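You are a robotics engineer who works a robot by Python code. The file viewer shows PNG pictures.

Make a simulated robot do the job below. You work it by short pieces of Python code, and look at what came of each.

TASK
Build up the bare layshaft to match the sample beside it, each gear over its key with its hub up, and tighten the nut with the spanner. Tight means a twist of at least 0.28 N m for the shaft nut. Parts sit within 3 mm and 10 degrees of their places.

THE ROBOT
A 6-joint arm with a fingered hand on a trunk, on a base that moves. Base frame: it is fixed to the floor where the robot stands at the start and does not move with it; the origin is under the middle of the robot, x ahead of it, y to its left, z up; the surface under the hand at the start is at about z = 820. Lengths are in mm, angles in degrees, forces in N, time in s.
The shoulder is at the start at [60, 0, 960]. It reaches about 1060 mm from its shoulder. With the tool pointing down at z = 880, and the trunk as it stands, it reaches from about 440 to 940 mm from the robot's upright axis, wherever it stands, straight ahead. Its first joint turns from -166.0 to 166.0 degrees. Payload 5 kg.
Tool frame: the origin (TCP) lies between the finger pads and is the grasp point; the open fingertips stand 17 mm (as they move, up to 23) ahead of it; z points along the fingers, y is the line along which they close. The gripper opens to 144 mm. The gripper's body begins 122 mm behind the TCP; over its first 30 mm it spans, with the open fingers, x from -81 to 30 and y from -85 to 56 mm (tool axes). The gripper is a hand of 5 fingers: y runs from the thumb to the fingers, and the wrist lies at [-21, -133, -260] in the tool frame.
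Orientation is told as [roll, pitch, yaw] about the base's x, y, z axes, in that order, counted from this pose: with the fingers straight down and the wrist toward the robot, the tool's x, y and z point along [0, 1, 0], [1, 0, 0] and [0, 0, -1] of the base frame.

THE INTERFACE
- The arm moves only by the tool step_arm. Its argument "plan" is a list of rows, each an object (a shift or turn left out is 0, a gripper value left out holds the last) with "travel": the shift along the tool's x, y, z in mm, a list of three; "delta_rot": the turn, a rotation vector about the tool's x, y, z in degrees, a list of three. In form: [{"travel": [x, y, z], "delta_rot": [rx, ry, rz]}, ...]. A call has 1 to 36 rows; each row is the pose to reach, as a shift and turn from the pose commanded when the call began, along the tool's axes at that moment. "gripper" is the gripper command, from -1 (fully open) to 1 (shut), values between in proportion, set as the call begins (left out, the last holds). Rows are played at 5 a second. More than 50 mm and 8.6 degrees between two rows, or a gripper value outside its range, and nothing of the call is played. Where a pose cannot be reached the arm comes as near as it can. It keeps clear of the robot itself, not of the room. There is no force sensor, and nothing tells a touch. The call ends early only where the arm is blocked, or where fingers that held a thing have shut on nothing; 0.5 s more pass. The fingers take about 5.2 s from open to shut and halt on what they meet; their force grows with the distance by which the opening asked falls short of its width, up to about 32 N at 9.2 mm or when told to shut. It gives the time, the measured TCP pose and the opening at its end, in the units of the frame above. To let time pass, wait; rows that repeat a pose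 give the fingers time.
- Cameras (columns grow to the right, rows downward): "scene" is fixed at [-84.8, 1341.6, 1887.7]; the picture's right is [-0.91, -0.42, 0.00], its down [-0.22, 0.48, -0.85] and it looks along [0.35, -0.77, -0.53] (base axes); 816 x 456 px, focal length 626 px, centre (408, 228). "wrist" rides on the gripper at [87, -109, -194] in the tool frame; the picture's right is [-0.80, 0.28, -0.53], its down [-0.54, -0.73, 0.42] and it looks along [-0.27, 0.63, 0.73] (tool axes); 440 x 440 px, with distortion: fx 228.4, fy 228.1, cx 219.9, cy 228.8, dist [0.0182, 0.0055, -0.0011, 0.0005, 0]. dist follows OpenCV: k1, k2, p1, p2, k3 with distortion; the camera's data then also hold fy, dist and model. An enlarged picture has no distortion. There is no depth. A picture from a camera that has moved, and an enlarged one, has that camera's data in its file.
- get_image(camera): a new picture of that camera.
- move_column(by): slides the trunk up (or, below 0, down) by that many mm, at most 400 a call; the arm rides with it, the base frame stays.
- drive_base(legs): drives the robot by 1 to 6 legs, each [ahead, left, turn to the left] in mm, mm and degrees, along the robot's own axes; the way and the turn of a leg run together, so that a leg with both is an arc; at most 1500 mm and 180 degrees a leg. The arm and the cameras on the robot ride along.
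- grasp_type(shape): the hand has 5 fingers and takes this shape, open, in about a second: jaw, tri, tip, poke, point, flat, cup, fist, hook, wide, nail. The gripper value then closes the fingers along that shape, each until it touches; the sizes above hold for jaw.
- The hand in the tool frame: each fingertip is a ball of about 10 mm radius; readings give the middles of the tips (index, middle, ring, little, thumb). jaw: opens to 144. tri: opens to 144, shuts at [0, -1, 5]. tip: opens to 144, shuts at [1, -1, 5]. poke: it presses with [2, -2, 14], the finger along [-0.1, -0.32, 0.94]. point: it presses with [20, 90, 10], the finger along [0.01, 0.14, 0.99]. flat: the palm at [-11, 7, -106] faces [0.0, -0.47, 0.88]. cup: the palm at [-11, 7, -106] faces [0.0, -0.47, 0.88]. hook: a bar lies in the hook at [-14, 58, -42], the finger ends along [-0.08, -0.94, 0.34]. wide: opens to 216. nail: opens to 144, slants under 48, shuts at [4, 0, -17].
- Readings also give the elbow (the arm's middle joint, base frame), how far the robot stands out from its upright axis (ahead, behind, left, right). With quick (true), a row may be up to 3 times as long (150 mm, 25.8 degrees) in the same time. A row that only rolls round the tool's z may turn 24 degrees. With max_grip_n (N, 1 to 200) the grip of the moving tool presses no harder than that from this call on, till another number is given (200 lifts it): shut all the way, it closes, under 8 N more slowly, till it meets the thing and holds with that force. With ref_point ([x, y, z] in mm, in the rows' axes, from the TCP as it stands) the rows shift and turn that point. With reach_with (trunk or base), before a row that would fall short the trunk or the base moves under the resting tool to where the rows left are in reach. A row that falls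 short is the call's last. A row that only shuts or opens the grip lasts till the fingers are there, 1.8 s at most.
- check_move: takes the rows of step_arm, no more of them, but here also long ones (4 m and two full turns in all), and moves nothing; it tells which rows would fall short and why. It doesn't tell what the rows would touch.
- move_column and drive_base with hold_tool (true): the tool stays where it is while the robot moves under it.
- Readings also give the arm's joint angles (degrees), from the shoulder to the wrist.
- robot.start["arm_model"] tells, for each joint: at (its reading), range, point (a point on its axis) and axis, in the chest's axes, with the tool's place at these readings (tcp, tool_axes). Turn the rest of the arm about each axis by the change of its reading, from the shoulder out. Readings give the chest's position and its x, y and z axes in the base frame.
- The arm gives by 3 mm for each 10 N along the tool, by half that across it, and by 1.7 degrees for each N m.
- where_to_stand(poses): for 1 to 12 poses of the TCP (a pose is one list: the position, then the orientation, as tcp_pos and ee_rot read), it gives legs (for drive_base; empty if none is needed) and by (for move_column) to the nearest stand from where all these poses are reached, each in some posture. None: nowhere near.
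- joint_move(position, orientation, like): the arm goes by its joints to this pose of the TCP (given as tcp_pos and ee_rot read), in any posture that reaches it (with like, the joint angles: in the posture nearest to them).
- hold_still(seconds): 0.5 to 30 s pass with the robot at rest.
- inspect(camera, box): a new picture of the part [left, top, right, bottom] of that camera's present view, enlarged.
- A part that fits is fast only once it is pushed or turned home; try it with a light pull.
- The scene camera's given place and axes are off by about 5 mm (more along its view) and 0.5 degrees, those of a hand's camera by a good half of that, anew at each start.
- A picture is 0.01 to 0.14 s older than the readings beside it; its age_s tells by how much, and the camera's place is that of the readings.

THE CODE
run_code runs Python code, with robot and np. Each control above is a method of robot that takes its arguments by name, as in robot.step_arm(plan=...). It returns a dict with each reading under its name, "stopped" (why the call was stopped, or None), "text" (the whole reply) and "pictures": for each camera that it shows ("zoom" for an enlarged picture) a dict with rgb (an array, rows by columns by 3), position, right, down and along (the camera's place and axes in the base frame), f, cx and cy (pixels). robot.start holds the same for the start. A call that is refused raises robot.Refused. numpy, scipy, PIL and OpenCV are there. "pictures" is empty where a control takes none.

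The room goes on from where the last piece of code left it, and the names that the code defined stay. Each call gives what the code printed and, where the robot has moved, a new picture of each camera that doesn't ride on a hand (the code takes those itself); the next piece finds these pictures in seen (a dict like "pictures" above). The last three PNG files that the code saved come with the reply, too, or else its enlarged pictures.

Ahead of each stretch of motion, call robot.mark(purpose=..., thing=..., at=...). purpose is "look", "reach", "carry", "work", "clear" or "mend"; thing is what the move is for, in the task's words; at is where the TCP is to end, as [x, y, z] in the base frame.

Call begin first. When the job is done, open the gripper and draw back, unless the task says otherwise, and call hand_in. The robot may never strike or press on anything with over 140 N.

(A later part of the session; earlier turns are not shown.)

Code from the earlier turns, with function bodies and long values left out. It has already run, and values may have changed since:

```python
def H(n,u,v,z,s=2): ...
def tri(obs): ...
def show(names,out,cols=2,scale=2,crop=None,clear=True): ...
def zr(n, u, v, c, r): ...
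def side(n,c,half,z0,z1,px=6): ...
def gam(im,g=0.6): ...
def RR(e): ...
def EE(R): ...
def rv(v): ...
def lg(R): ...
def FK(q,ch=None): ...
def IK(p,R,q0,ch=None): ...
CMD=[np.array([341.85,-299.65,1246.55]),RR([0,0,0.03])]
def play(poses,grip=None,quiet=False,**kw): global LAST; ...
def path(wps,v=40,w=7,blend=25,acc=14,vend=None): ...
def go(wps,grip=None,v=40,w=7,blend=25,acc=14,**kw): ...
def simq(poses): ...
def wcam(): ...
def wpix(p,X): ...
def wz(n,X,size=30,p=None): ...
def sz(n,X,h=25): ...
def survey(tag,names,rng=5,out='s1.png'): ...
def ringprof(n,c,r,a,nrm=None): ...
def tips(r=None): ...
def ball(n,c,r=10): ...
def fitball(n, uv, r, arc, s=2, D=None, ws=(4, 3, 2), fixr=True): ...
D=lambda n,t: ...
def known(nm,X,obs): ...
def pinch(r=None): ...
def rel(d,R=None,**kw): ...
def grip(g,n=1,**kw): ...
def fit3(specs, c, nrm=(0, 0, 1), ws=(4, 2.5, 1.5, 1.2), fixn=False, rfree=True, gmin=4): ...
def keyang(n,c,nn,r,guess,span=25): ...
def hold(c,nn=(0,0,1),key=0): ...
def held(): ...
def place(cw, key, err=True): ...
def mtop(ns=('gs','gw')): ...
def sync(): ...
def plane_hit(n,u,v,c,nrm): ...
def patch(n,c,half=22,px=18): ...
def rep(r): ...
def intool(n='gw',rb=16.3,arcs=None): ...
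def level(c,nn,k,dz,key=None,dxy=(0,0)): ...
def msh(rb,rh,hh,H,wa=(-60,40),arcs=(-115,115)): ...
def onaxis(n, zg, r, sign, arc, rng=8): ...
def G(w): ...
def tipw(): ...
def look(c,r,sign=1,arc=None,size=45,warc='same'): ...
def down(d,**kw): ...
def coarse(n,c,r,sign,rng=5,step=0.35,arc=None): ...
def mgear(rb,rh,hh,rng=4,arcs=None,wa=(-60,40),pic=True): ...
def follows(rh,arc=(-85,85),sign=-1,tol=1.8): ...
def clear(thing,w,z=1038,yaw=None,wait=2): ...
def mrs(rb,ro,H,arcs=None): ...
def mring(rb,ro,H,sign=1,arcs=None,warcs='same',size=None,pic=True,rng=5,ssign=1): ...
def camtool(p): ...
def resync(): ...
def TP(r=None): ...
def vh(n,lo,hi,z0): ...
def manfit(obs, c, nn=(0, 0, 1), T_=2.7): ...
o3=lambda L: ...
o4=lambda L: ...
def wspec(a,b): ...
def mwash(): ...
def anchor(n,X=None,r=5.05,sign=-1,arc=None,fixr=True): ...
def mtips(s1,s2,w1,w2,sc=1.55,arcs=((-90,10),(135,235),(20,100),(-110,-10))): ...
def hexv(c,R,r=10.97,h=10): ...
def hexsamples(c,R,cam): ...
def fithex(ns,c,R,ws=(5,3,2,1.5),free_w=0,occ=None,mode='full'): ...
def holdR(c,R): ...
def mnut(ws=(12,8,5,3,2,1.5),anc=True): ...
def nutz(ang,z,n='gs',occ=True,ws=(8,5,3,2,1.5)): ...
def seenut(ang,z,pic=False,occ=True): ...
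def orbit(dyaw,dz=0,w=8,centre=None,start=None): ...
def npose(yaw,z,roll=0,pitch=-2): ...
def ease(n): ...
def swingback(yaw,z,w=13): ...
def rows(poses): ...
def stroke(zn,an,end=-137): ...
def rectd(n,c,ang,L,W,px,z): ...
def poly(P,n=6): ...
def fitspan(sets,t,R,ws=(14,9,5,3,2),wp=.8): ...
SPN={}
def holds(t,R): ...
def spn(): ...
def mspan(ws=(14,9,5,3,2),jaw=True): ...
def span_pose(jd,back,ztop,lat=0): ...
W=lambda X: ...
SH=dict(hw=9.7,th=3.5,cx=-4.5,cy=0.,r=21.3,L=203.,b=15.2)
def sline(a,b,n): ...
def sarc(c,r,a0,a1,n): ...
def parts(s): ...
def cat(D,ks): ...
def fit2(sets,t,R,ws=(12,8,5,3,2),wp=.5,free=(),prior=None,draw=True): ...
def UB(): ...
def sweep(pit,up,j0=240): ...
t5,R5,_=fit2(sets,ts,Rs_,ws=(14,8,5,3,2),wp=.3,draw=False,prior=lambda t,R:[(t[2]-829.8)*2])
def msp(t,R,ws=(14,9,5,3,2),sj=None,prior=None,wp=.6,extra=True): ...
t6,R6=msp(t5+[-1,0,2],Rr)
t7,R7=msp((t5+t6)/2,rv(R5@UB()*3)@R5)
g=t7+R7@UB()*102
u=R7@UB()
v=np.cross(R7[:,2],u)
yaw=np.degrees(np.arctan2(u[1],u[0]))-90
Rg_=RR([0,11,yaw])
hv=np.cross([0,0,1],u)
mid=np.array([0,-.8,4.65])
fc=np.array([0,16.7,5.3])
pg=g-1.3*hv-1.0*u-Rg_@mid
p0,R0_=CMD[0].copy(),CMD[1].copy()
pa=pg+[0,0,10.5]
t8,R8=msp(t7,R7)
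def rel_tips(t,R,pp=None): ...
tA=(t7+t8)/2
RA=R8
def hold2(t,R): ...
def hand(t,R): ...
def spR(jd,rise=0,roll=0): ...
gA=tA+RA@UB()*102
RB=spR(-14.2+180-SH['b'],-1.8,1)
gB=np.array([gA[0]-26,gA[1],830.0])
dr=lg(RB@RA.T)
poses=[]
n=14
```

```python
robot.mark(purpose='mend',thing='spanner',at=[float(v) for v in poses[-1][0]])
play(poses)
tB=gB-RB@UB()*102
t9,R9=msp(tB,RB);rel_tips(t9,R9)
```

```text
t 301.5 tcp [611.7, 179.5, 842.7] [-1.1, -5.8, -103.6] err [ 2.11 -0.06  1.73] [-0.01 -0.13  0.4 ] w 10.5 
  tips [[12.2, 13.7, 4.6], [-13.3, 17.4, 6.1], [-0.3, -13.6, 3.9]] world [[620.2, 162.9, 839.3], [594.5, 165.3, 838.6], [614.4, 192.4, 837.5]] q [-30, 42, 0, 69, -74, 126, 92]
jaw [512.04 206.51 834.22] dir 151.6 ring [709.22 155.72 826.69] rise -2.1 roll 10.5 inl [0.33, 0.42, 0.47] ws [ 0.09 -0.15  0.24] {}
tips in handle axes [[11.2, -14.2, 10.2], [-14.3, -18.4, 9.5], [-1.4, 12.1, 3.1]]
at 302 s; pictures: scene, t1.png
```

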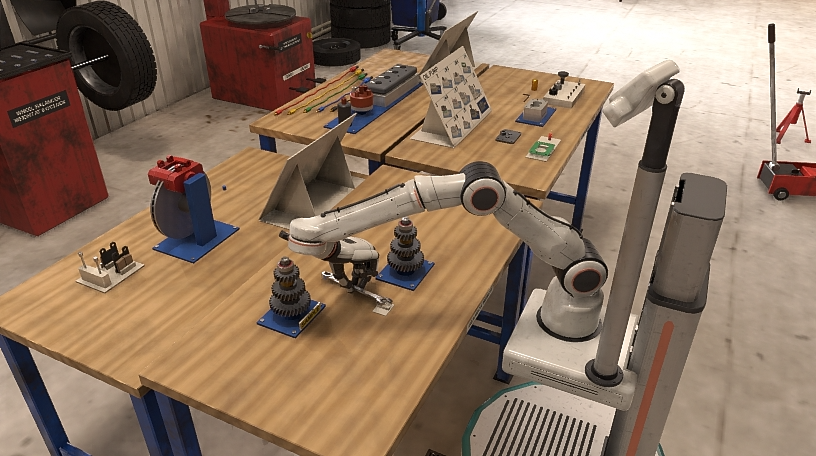

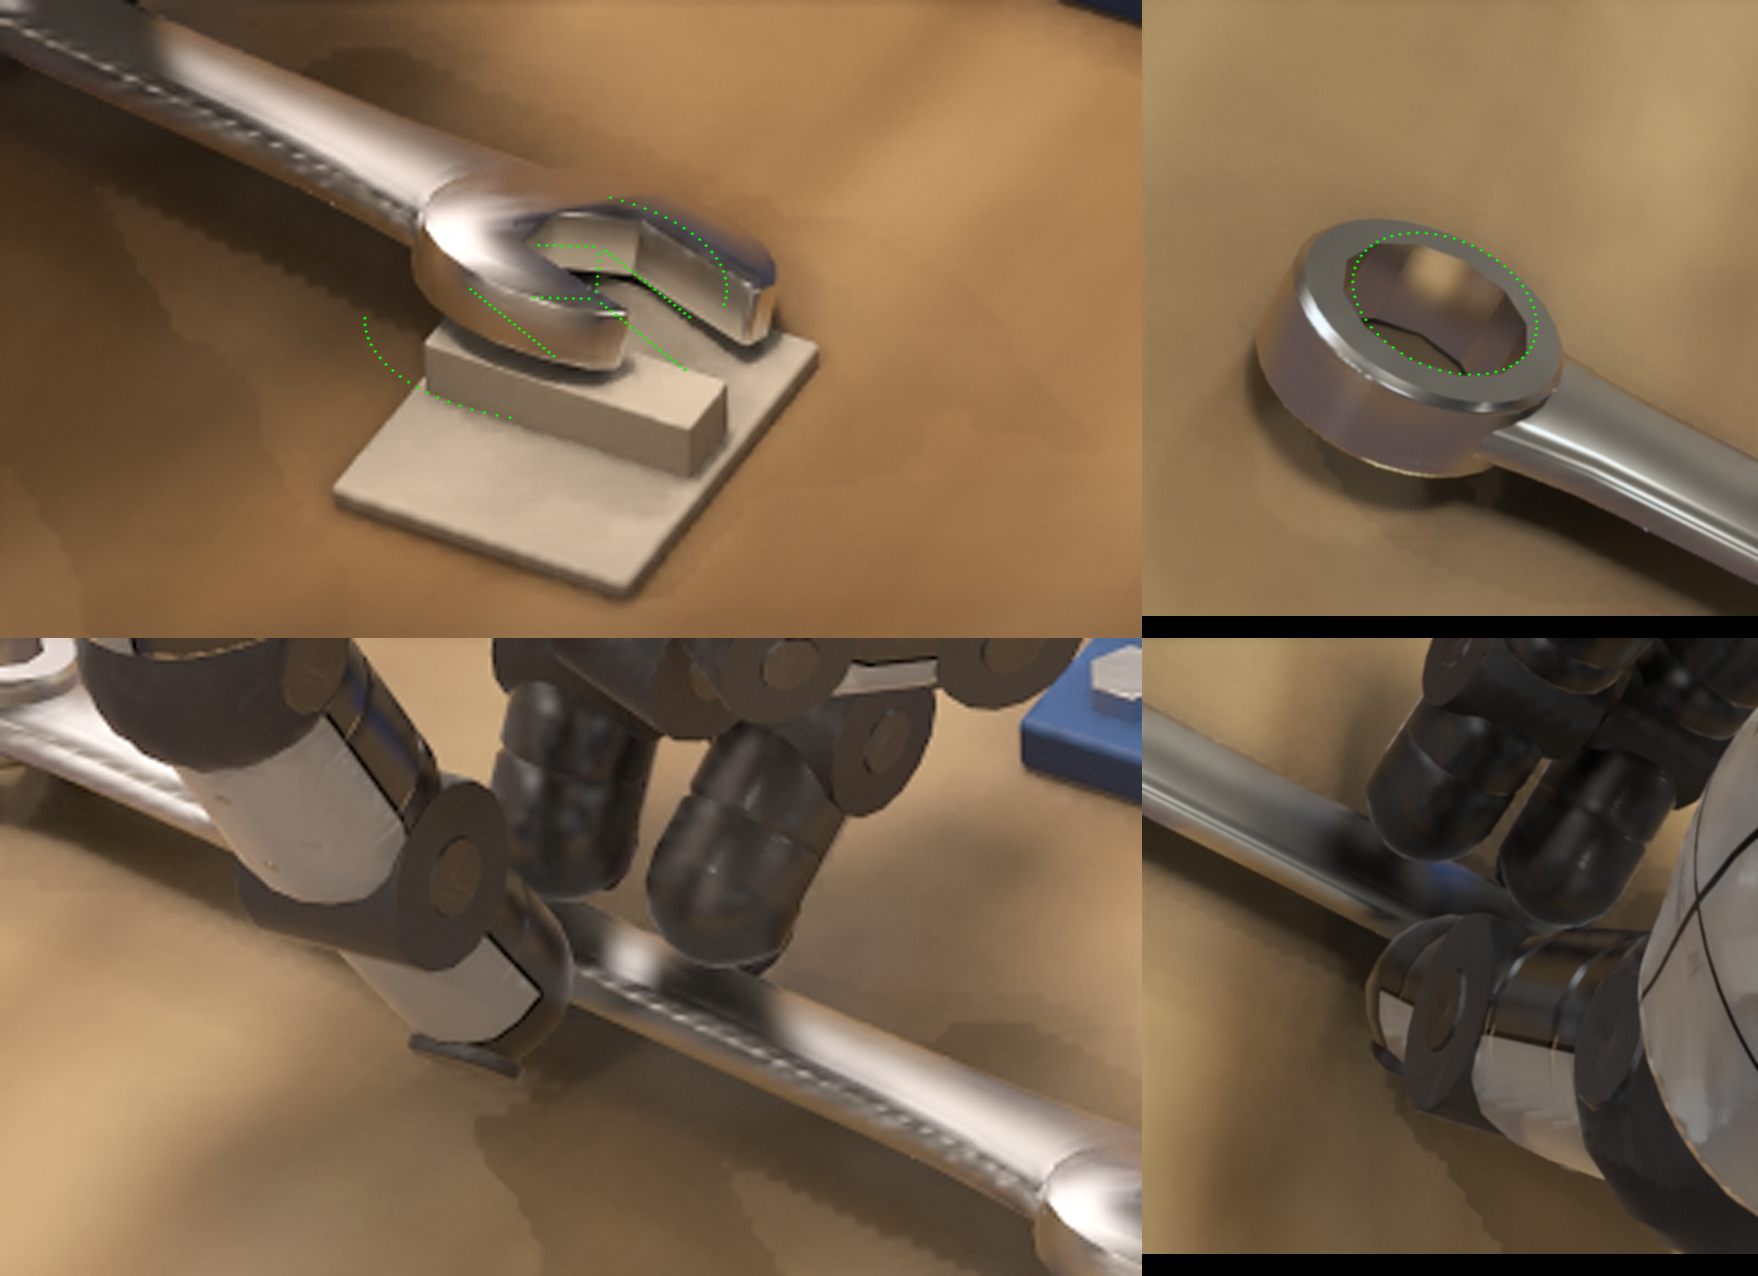

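```python
k=2/1.4
print(H('sj',640*k,220*k,832),H('sj',525*k,240*k,838))
tj=(H('sj',640*k,220*k,832)+H('sj',525*k,240*k,838))/2
Ri=spR(155.5,-.8,19);ti=tj+Ri@[6.5,0,-3.6]
t9,R9=msp(ti,Ri,sj=['inLt','inLb','inRt','thLt','thLb','outRb','vL']);rel_tips(t9,R9)
```

```text
[512.99 183.82 832.  ] [520.32 199.67 838.  ]
jaw [510.55 196.43 832.8 ] dir 156.4 ring [711.1 160.5 830.3] rise -0.7 roll 19.6 inl [0.94, 1.0, 1.0] ws [-0.39 -0.47  0.29] {}
tips in handle axes [[9.5, -11.2, 10.4], [-16.2, -13.4, 10.3], [-1.1, 14.6, -0.8]]
at 302 s; pictures: t1.png
```

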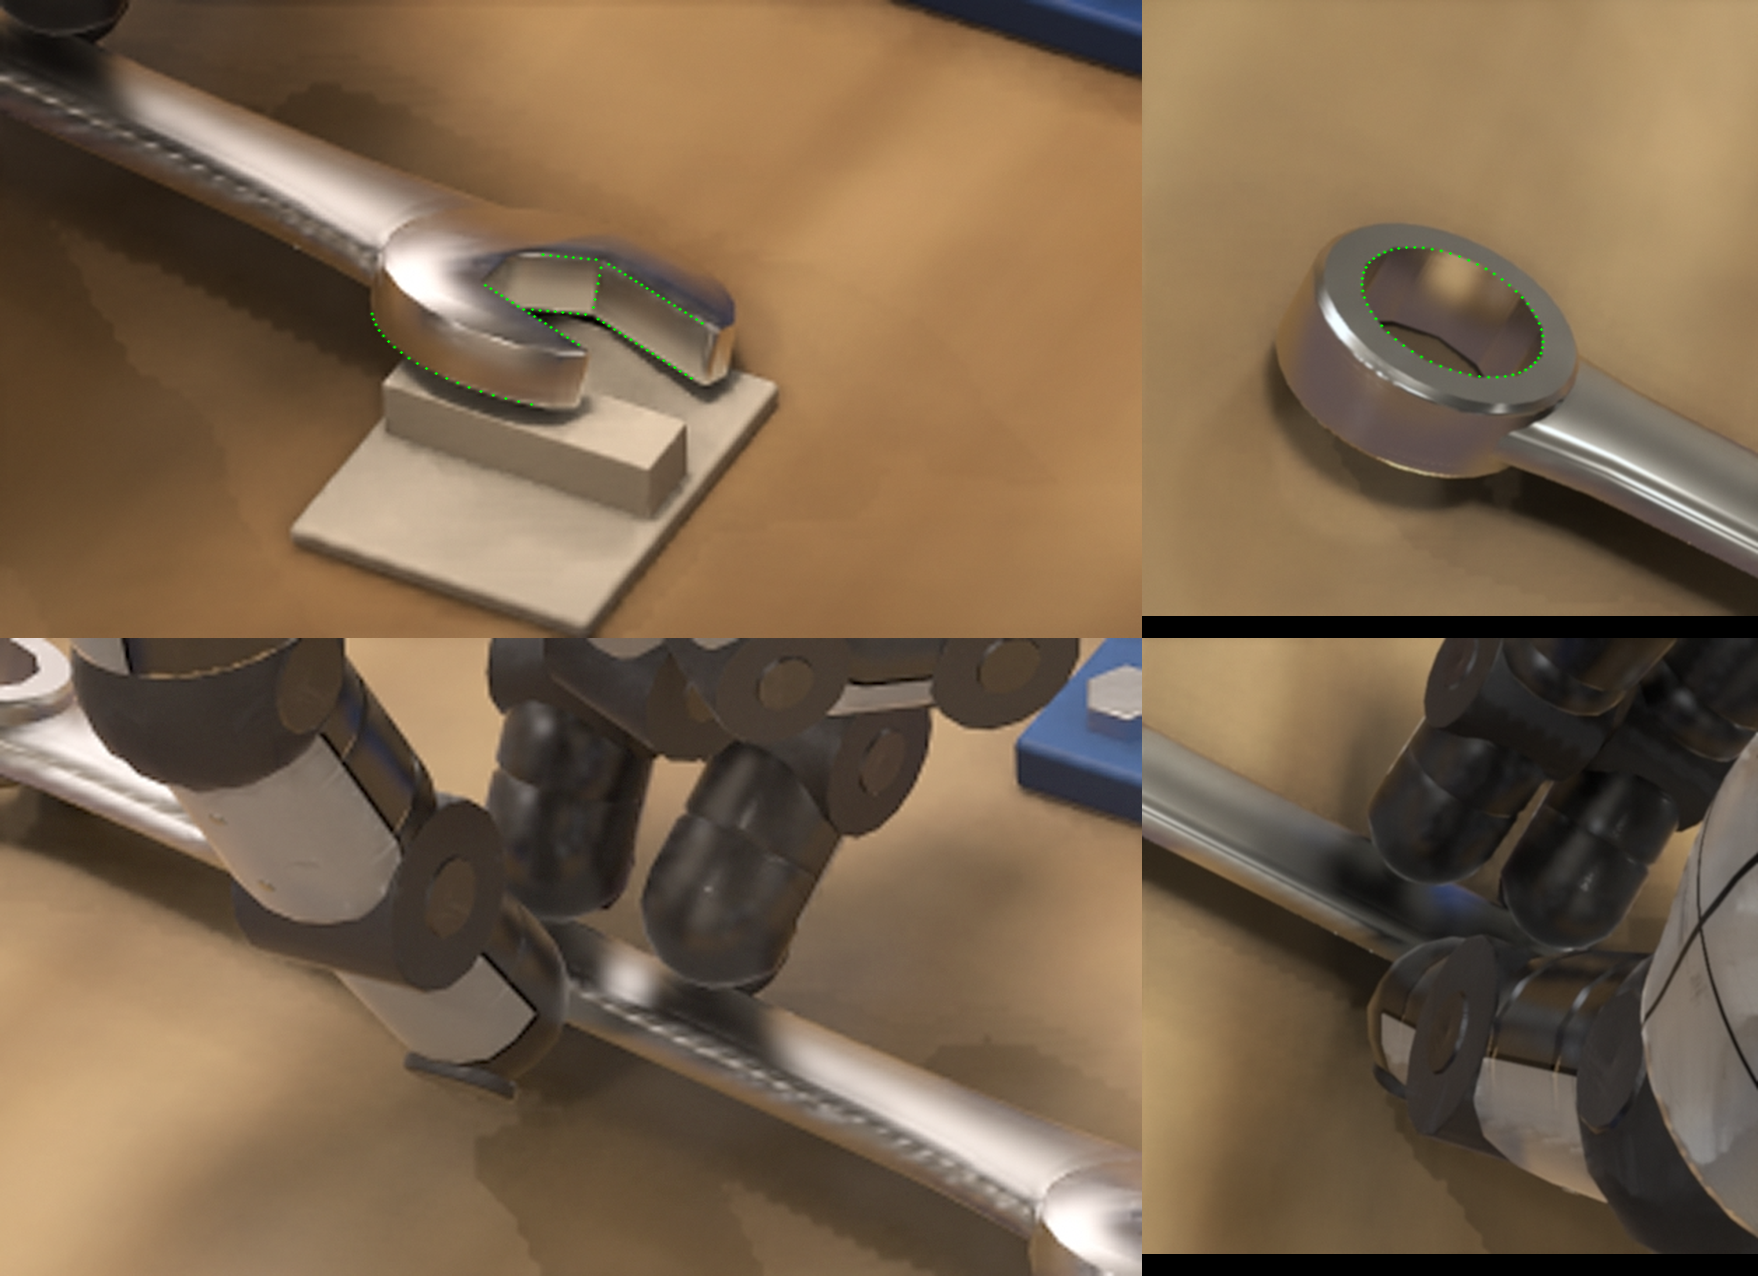

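```python
g=t9+R9@UB()*102;print(g)
Rg_=RR([-1.5,-1,-102.5])
pg=g+[-1.5,2.0,0]-Rg_@mid;pg[2]=832.6-(Rg_@fc)[2];print(pg,pg+Rg_@fc,pg+Rg_@[0,-18.3,4])
robot.mark(purpose='mend',thing='spanner',at=[float(v) for v in pg])
p0,R0_=CMD[0].copy(),CMD[1].copy();dr=lg(Rg_@R0_.T)
play([(p0+(pg-p0)*s,rv(dr*s)@R0_) for s in (0,0,.1,.3,.55,.8,.95,1)],G(34),max_grip_n=15)
t10,R10=msp(t9+[0,1,-1],spR(156.4,-1,12),sj=['inLt','inLb','inRt','thLt','thLb','outRb','vL']);rel_tips(t10,R10)
```

```text
[610.95 178.44 831.55]
[609.41 179.71 837.61] [605.64 163.35 832.6 ] [613.25 197.53 833.29]
t 304.4 tcp [610.6, 179.4, 838.3] [-1.3, -1.0, -102.6] err [ 1.19 -0.31  0.69] [-0.04 -0.2  -0.1 ] w 34.5 
  tips [[12.6, 27.0, 6.5], [-11.9, 26.8, 6.4], [0.6, -28.7, 3.9]] world [[616.8, 150.2, 832.0], [593.0, 155.8, 832.6], [617.3, 207.2, 833.9]] q [-29, 39, 0, 73, -66, 118, 95]
jaw [510.91 195.37 830.74] dir 156.9 ring [711.95 162.28 830.5 ] rise -0.1 roll 13.9 inl [0.6, 0.33, 0.22] ws [ 0.65  1.16 -0.7 ] {}
tips in handle axes [[8.7, -26.3, 7.2], [-15.8, -24.6, 7.5], [-0.2, 28.9, -4.5]]
at 304 s; pictures: scene, t1.png
```

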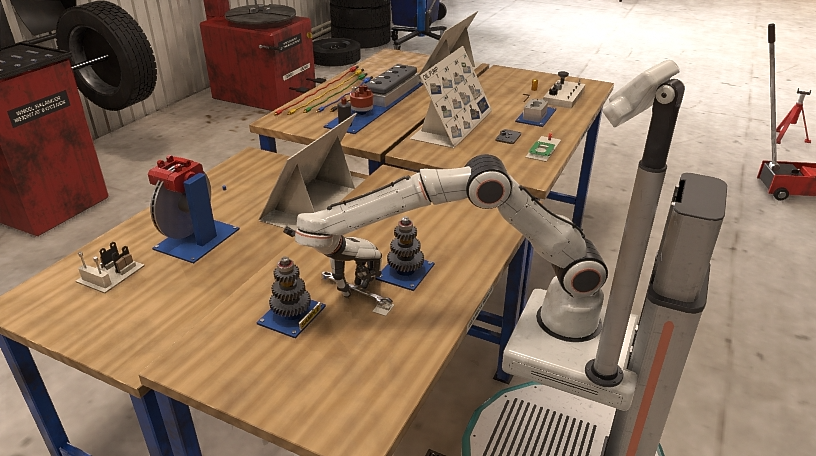

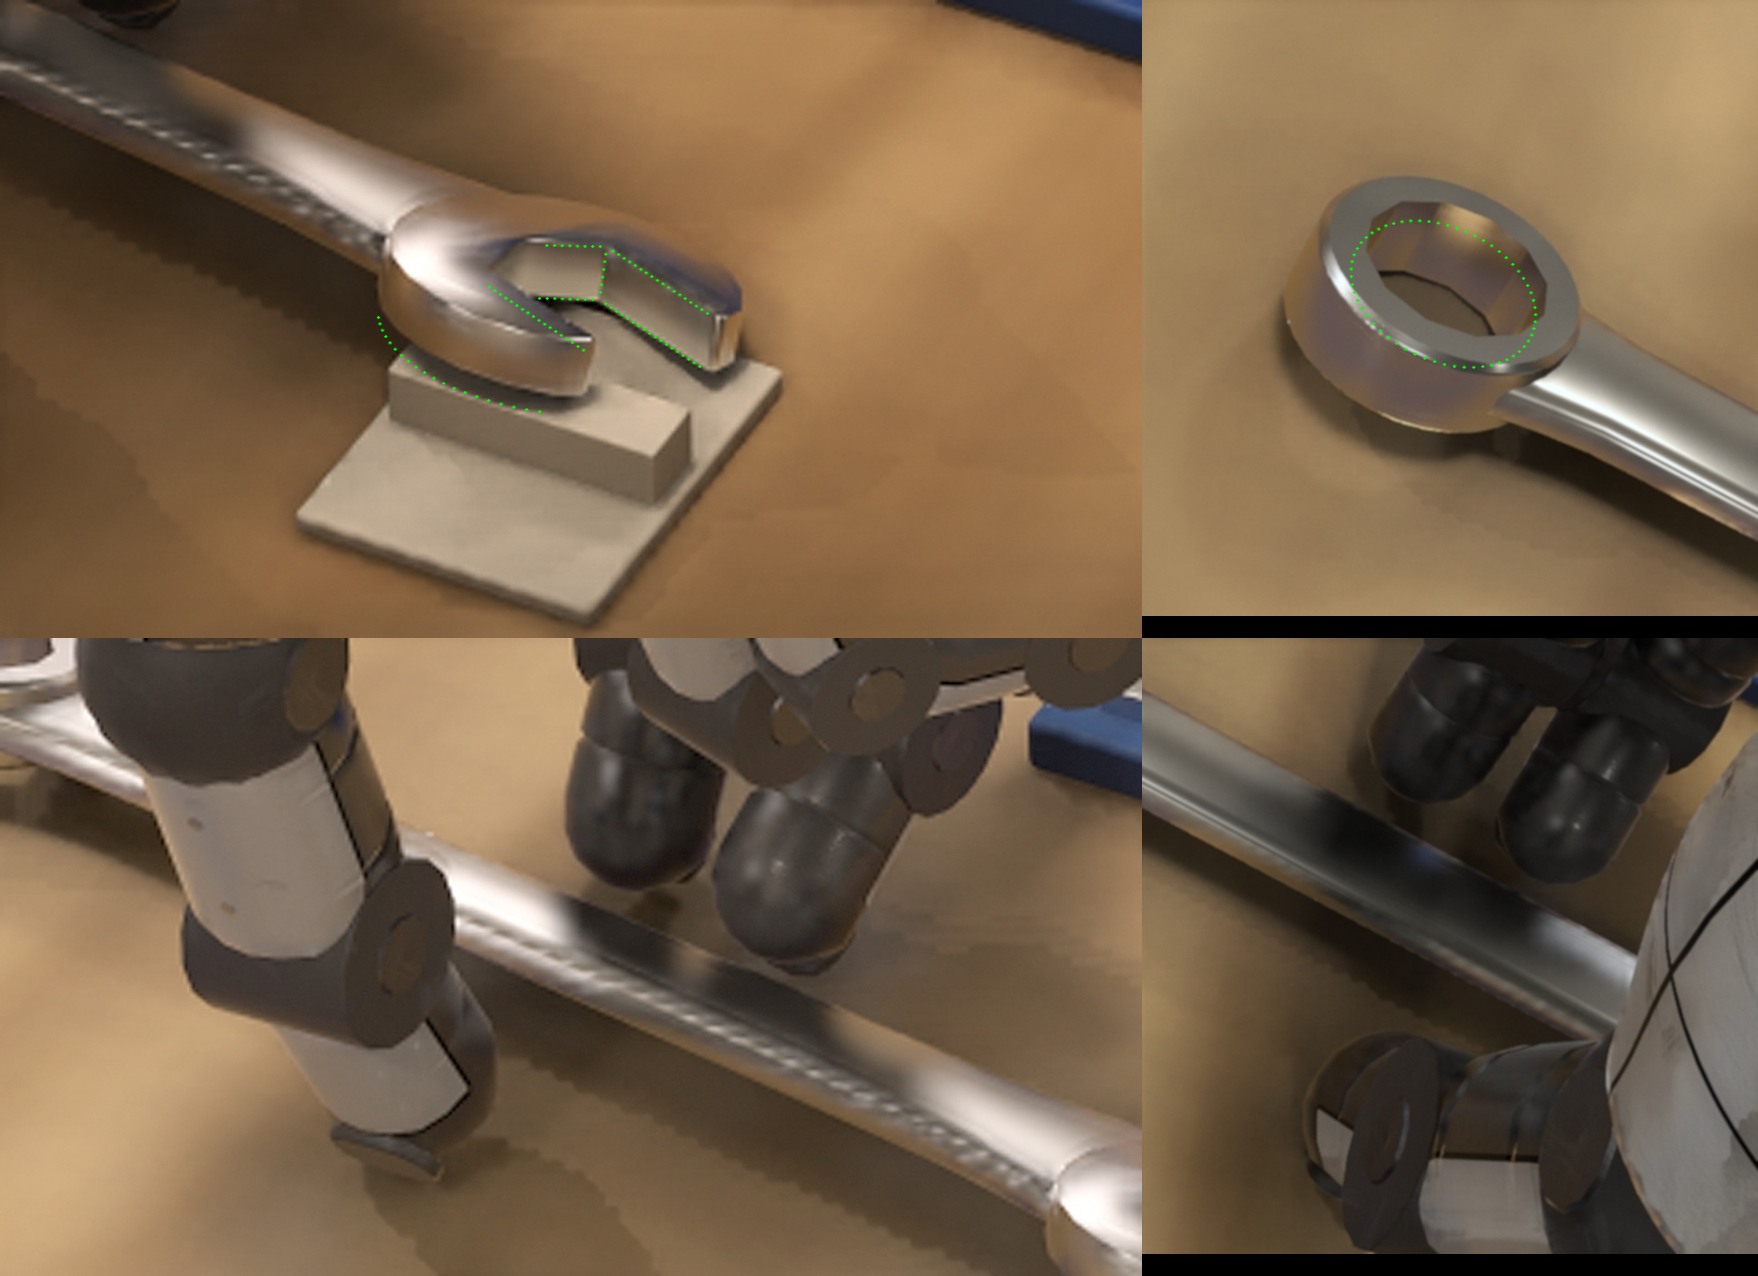

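```python
hv=-CMD[1][:,1]*[1,1,0];hv/=np.linalg.norm(hv)
p0,R0_=CMD[0].copy(),CMD[1].copy()
robot.mark(purpose='mend',thing='spanner',at=[float(v) for v in p0+hv*9])
play([(p0+hv*d,R0_) for d in (.5,1.5,3,5,7,9,10.7,12,12.3,11,9.5,9)],G(26))
SJ2=['inLt','inLb','inRt','thLt','thLb','outRb','vL']
t10,R10=msp(t9+[2,10,0],spR(154.5,-1.8,0),sj=SJ2);rel_tips(t10,R10)
```

```text
t 307.5 tcp [611.9, 189.5, 838.7] [-1.4, -0.9, -102.6] err [0.54 1.   1.09] [ 0.08 -0.12 -0.1 ] w 28.0 
  tips [[11.8, 23.0, 6.0], [-12.0, 23.2, 5.0], [-0.4, -25.4, 4.1]] world [[618.2, 164.4, 832.8], [595.0, 169.4, 834.4], [616.9, 214.3, 834.2]] q [-30, 40, 0, 71, -67, 119, 95]
jaw [514.2  202.84 829.75] dir 154.9 ring [714.02 163.72 822.35] rise -2.1 roll 10.8 inl [0.31, 0.13, 0.08] ws [-0.03 -0.04  0.03] {}
tips in handle axes [[7.0, -17.4, 9.3], [-16.8, -16.8, 10.0], [-4.0, 30.7, 1.2]]
at 308 s; pictures: scene, t1.png
```

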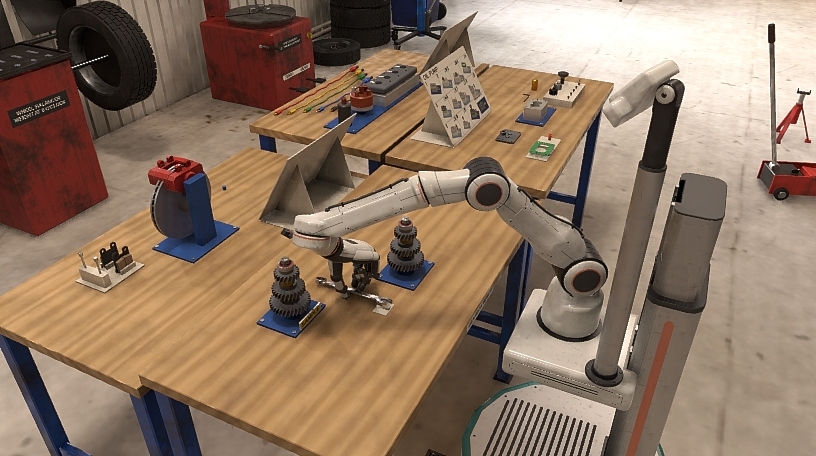

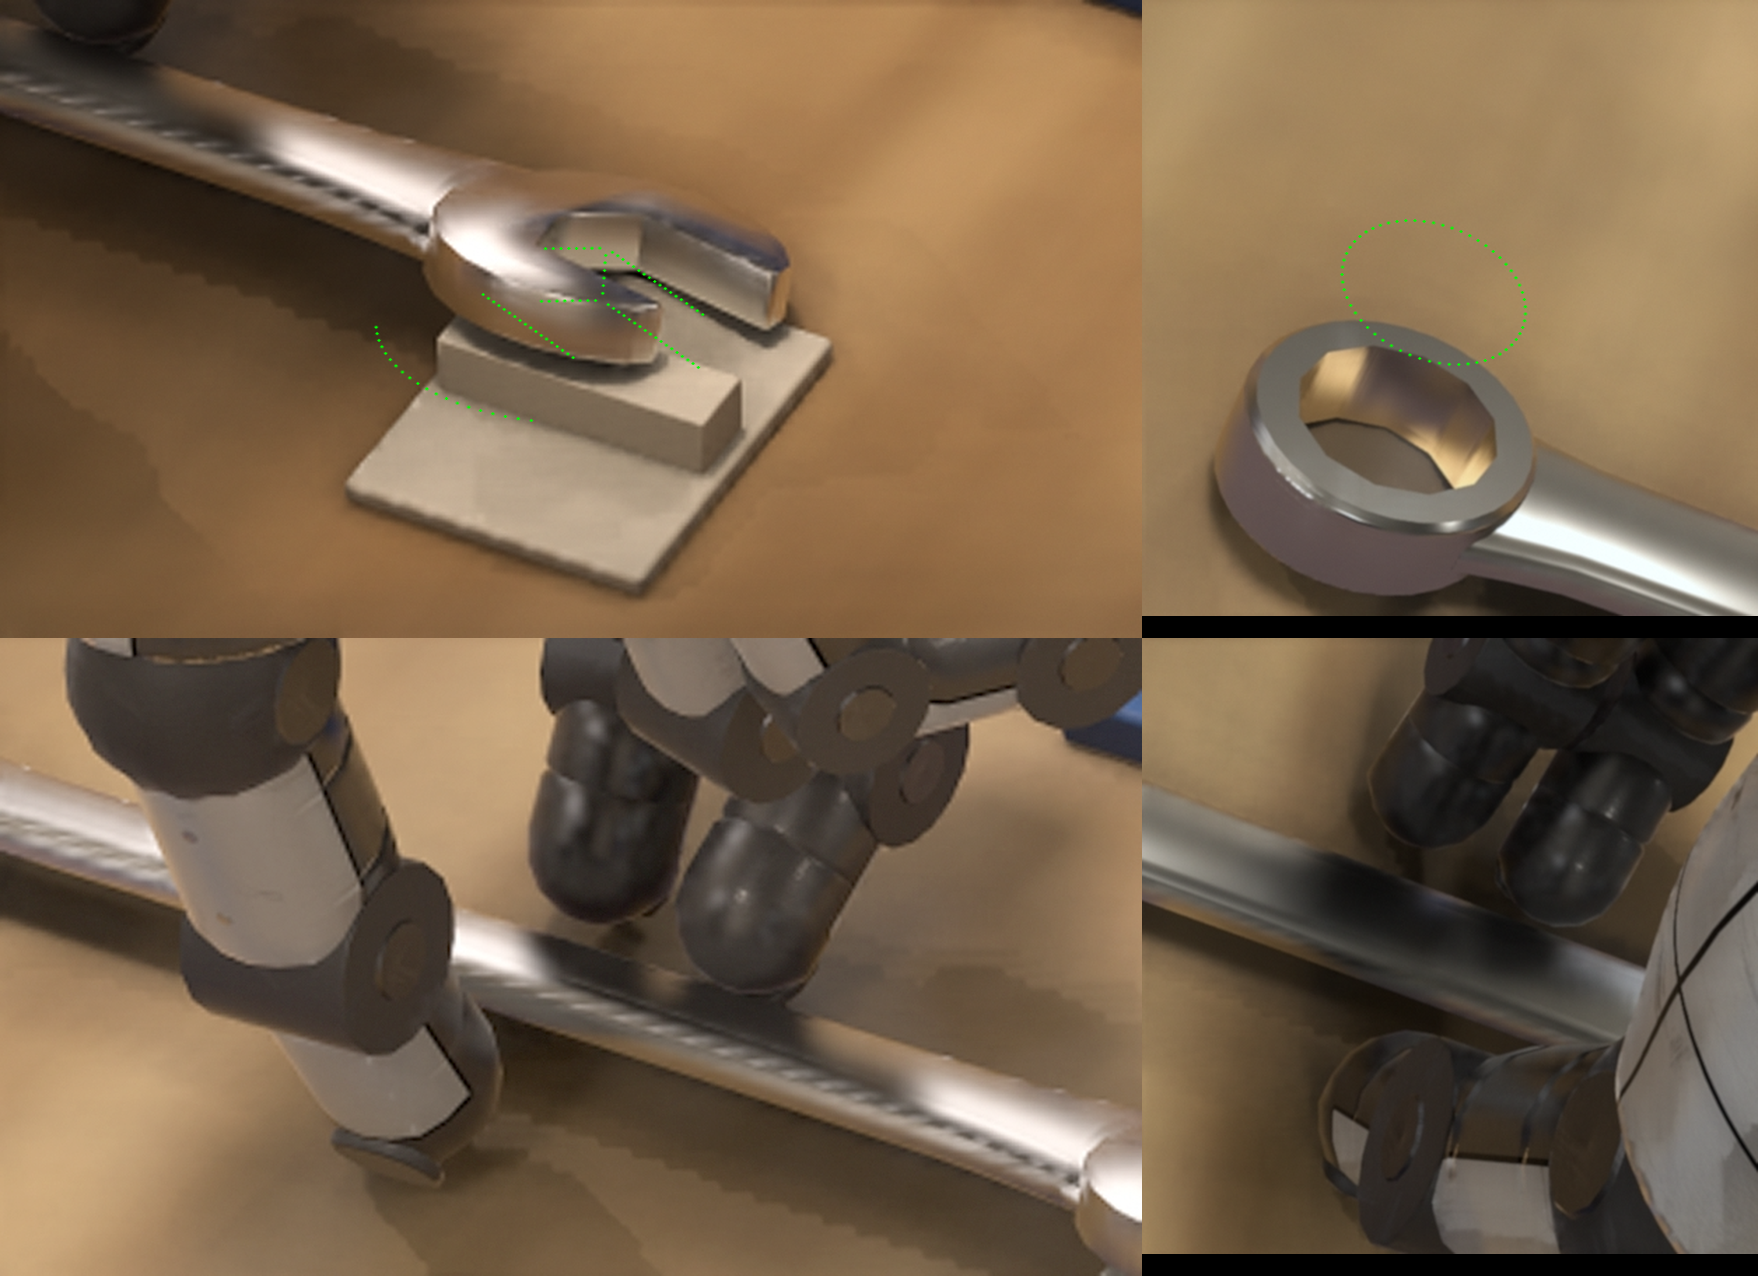

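```python
k=2/1.4
Xr=H('wr',(1397-1142)*k,420*k,835.8);print(Xr)
tj=(H('sj',640*k,218*k,832)+H('sj',540*k,242*k,838))/2
az=np.degrees(np.arctan2(*(Xr+[0,2,0]-tj)[[1,0]]));Ri=spR(az+180-13.4,-.7,19.6);ti=tj+Ri@[6.5,0,-3.6]
t10,R10=msp(ti,Ri,sj=SJ2);rel_tips(t10,R10)
show(['sr'],'t2.png',1,1.2)
```

```text
[713.47 184.21 835.8 ]
jaw [511.68 193.39 830.07] dir 165.7 ring [715.4  190.31 831.24] rise 0.3 roll 19.7 inl [0.89, 0.3, 0.33] ws [ 0.22  0.33 -0.19] {}
tips in handle axes [[4.5, -26.4, 10.5], [-18.8, -21.4, 10.6], [2.4, 21.1, -5.0]]
at 308 s; pictures: t1.png, t2.png
```

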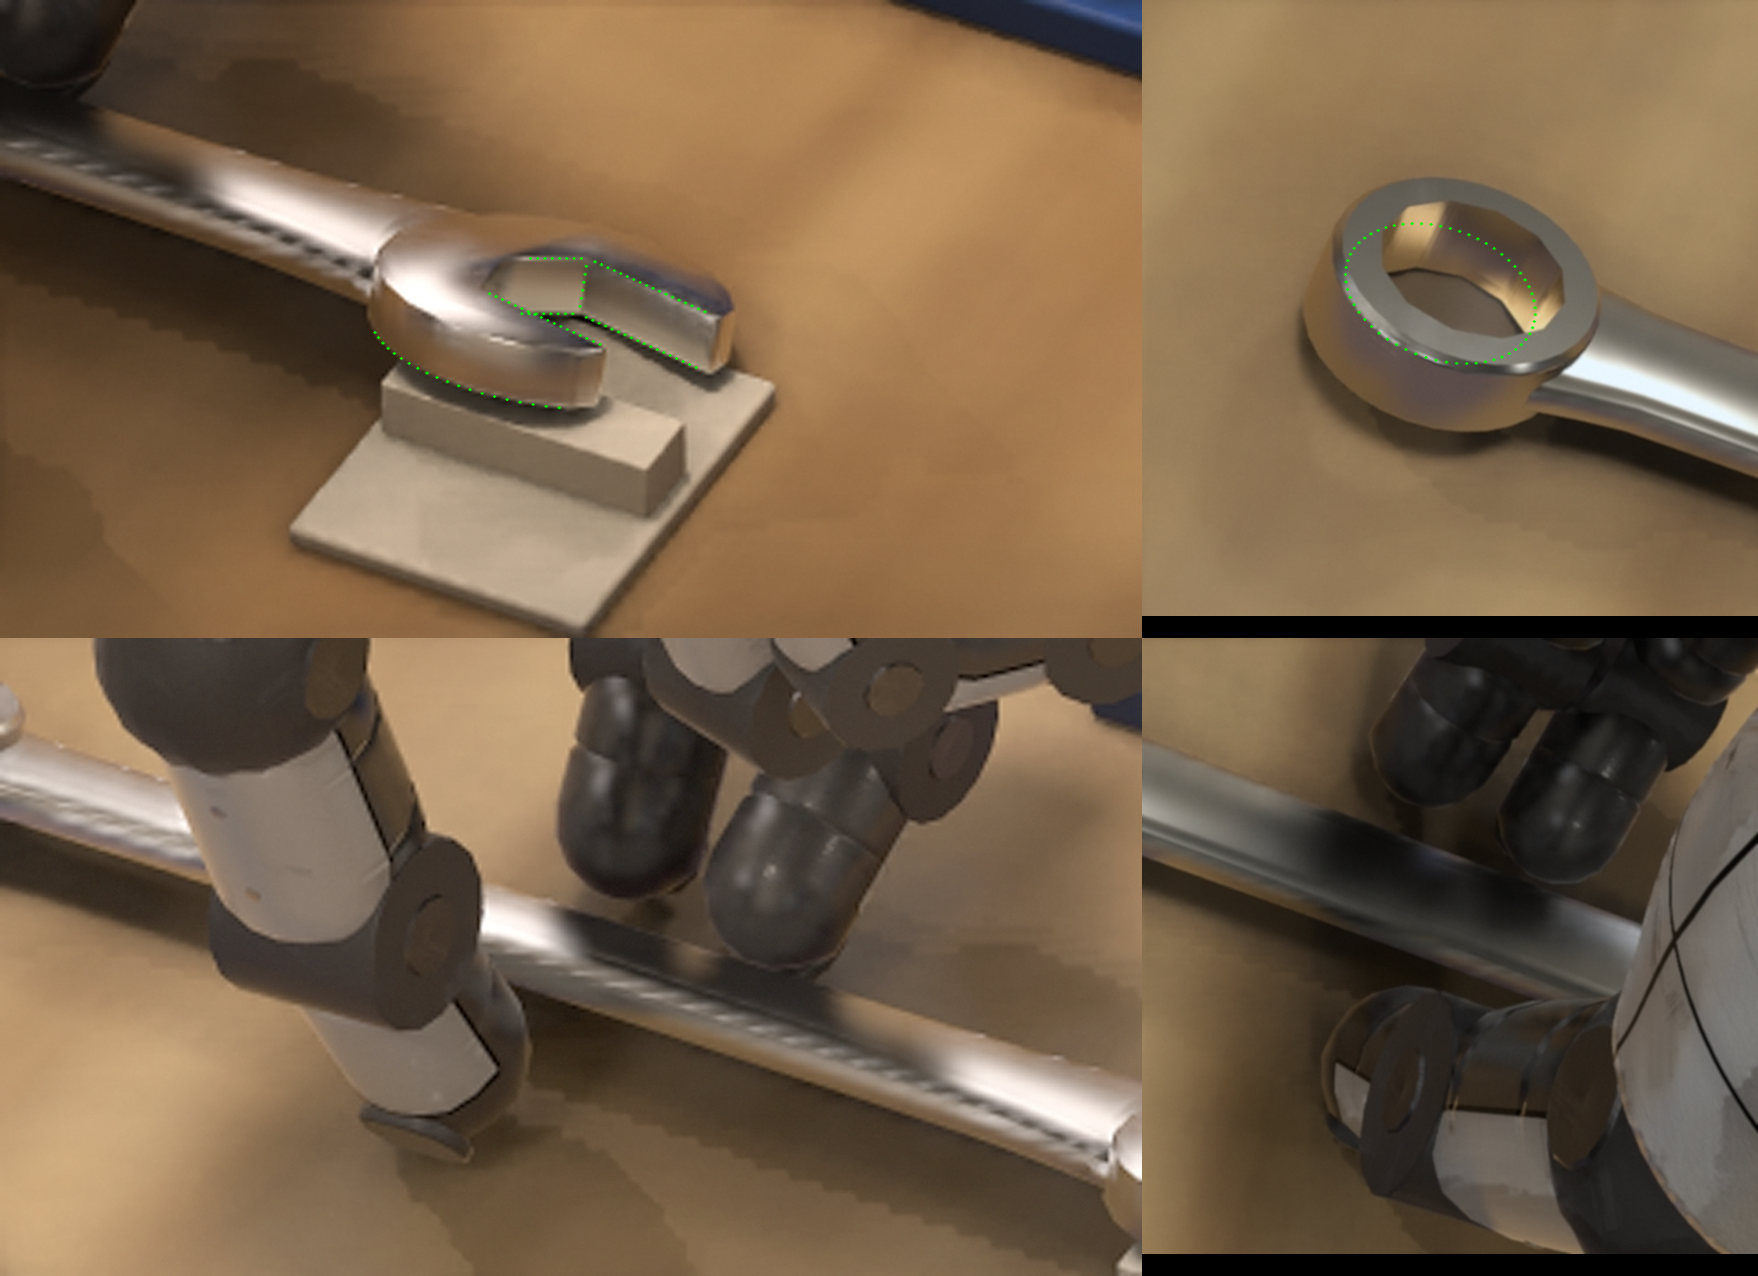

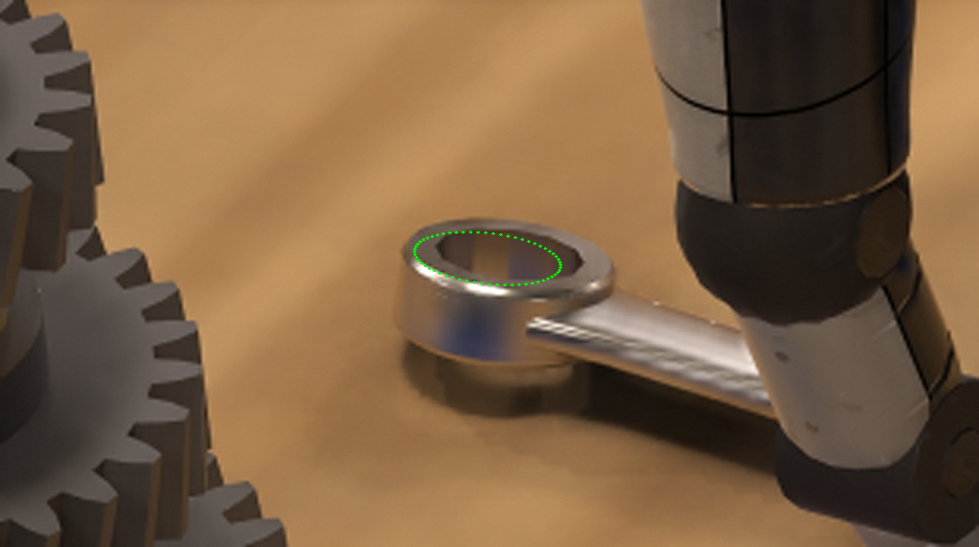

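```python
Xr,e=tri([('sr',510*2/1.2,256*2/1.2),('wr',330*k,270*k)]);print(Xr,e)
Ri=spR(164.6,-.6,19.6);ti=Xr-Ri@(UB()*SH['L']+[0,0,6]);print(ti)
t10,R10=msp(ti,Ri,sj=SJ2);rel_tips(t10,R10)
```

```text
[713.64 184.5  835.56] [0.36, 0.36]
[509.93 190.79 832.04]
jaw [510.22 184.9  824.21] dir 167.2 ring [713.88 186.83 830.03] rise 1.6 roll 20.1 inl [0.54, 0.97, 0.92] ws [-0.56 -0.81  0.37] {}
tips in handle axes [[5.5, -19.6, 11.9], [-17.7, -13.9, 12.2], [4.6, 27.8, -3.9]]
at 308 s; pictures: t1.png
```

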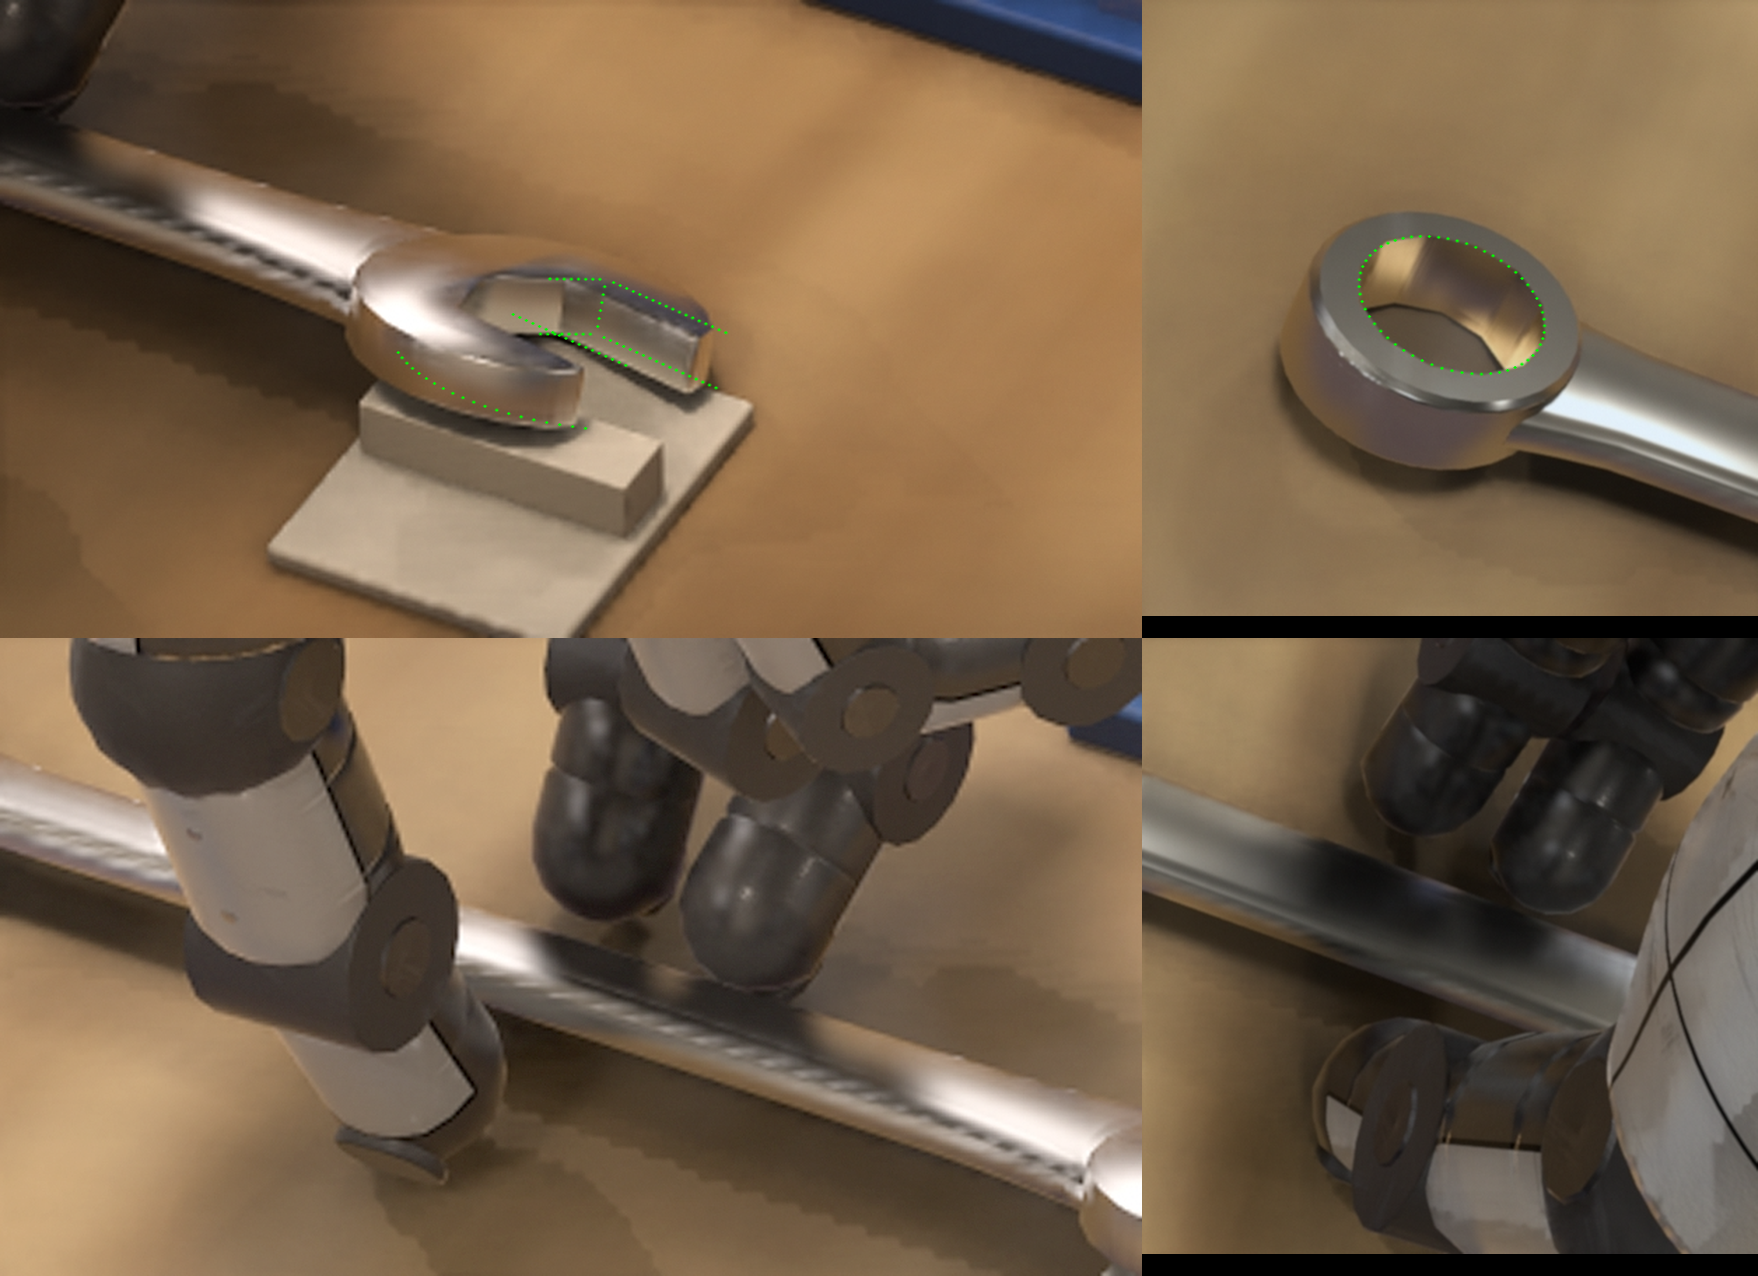

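```python
def init2(j,r,roll):
    j=np.array(j,float);r=np.array(r,float);d=r-j;az=np.degrees(np.arctan2(d[1],d[0]));rise=np.degrees(np.arcsin(d[2]/np.linalg.norm(d)))
    R=spR(az+180-SH['b'],rise,roll);return (j+r)/2-R@UB()*SH['L']/2,R
t10,R10=msp(*init2([510.6,195.7,831.7],[713.88,186.83,830.03],20),sj=SJ2,ws=(8,5,3,2));rel_tips(t10,R10)
g=t10+R10@UB()*102;u=R10@UB();w_=R10[:,2];v=np.cross(w_,u);print(g,u,v,w_)
```

```text
jaw [510.44 196.38 832.9 ] dir 163.9 ring [713.93 186.63 829.88] rise -0.8 roll 19.8 inl [0.9, 1.0, 0.97] ws [-0.72 -0.72  0.3 ] {}
tips in handle axes [[6.7, -26.0, 9.8], [-16.7, -21.9, 9.7], [3.0, 21.3, -5.8]]
[612.31 191.5  831.39] [ 1.   -0.05 -0.01] [0.05 0.94 0.34] [-0.   -0.34  0.94]
at 308 s; pictures: t1.png
```

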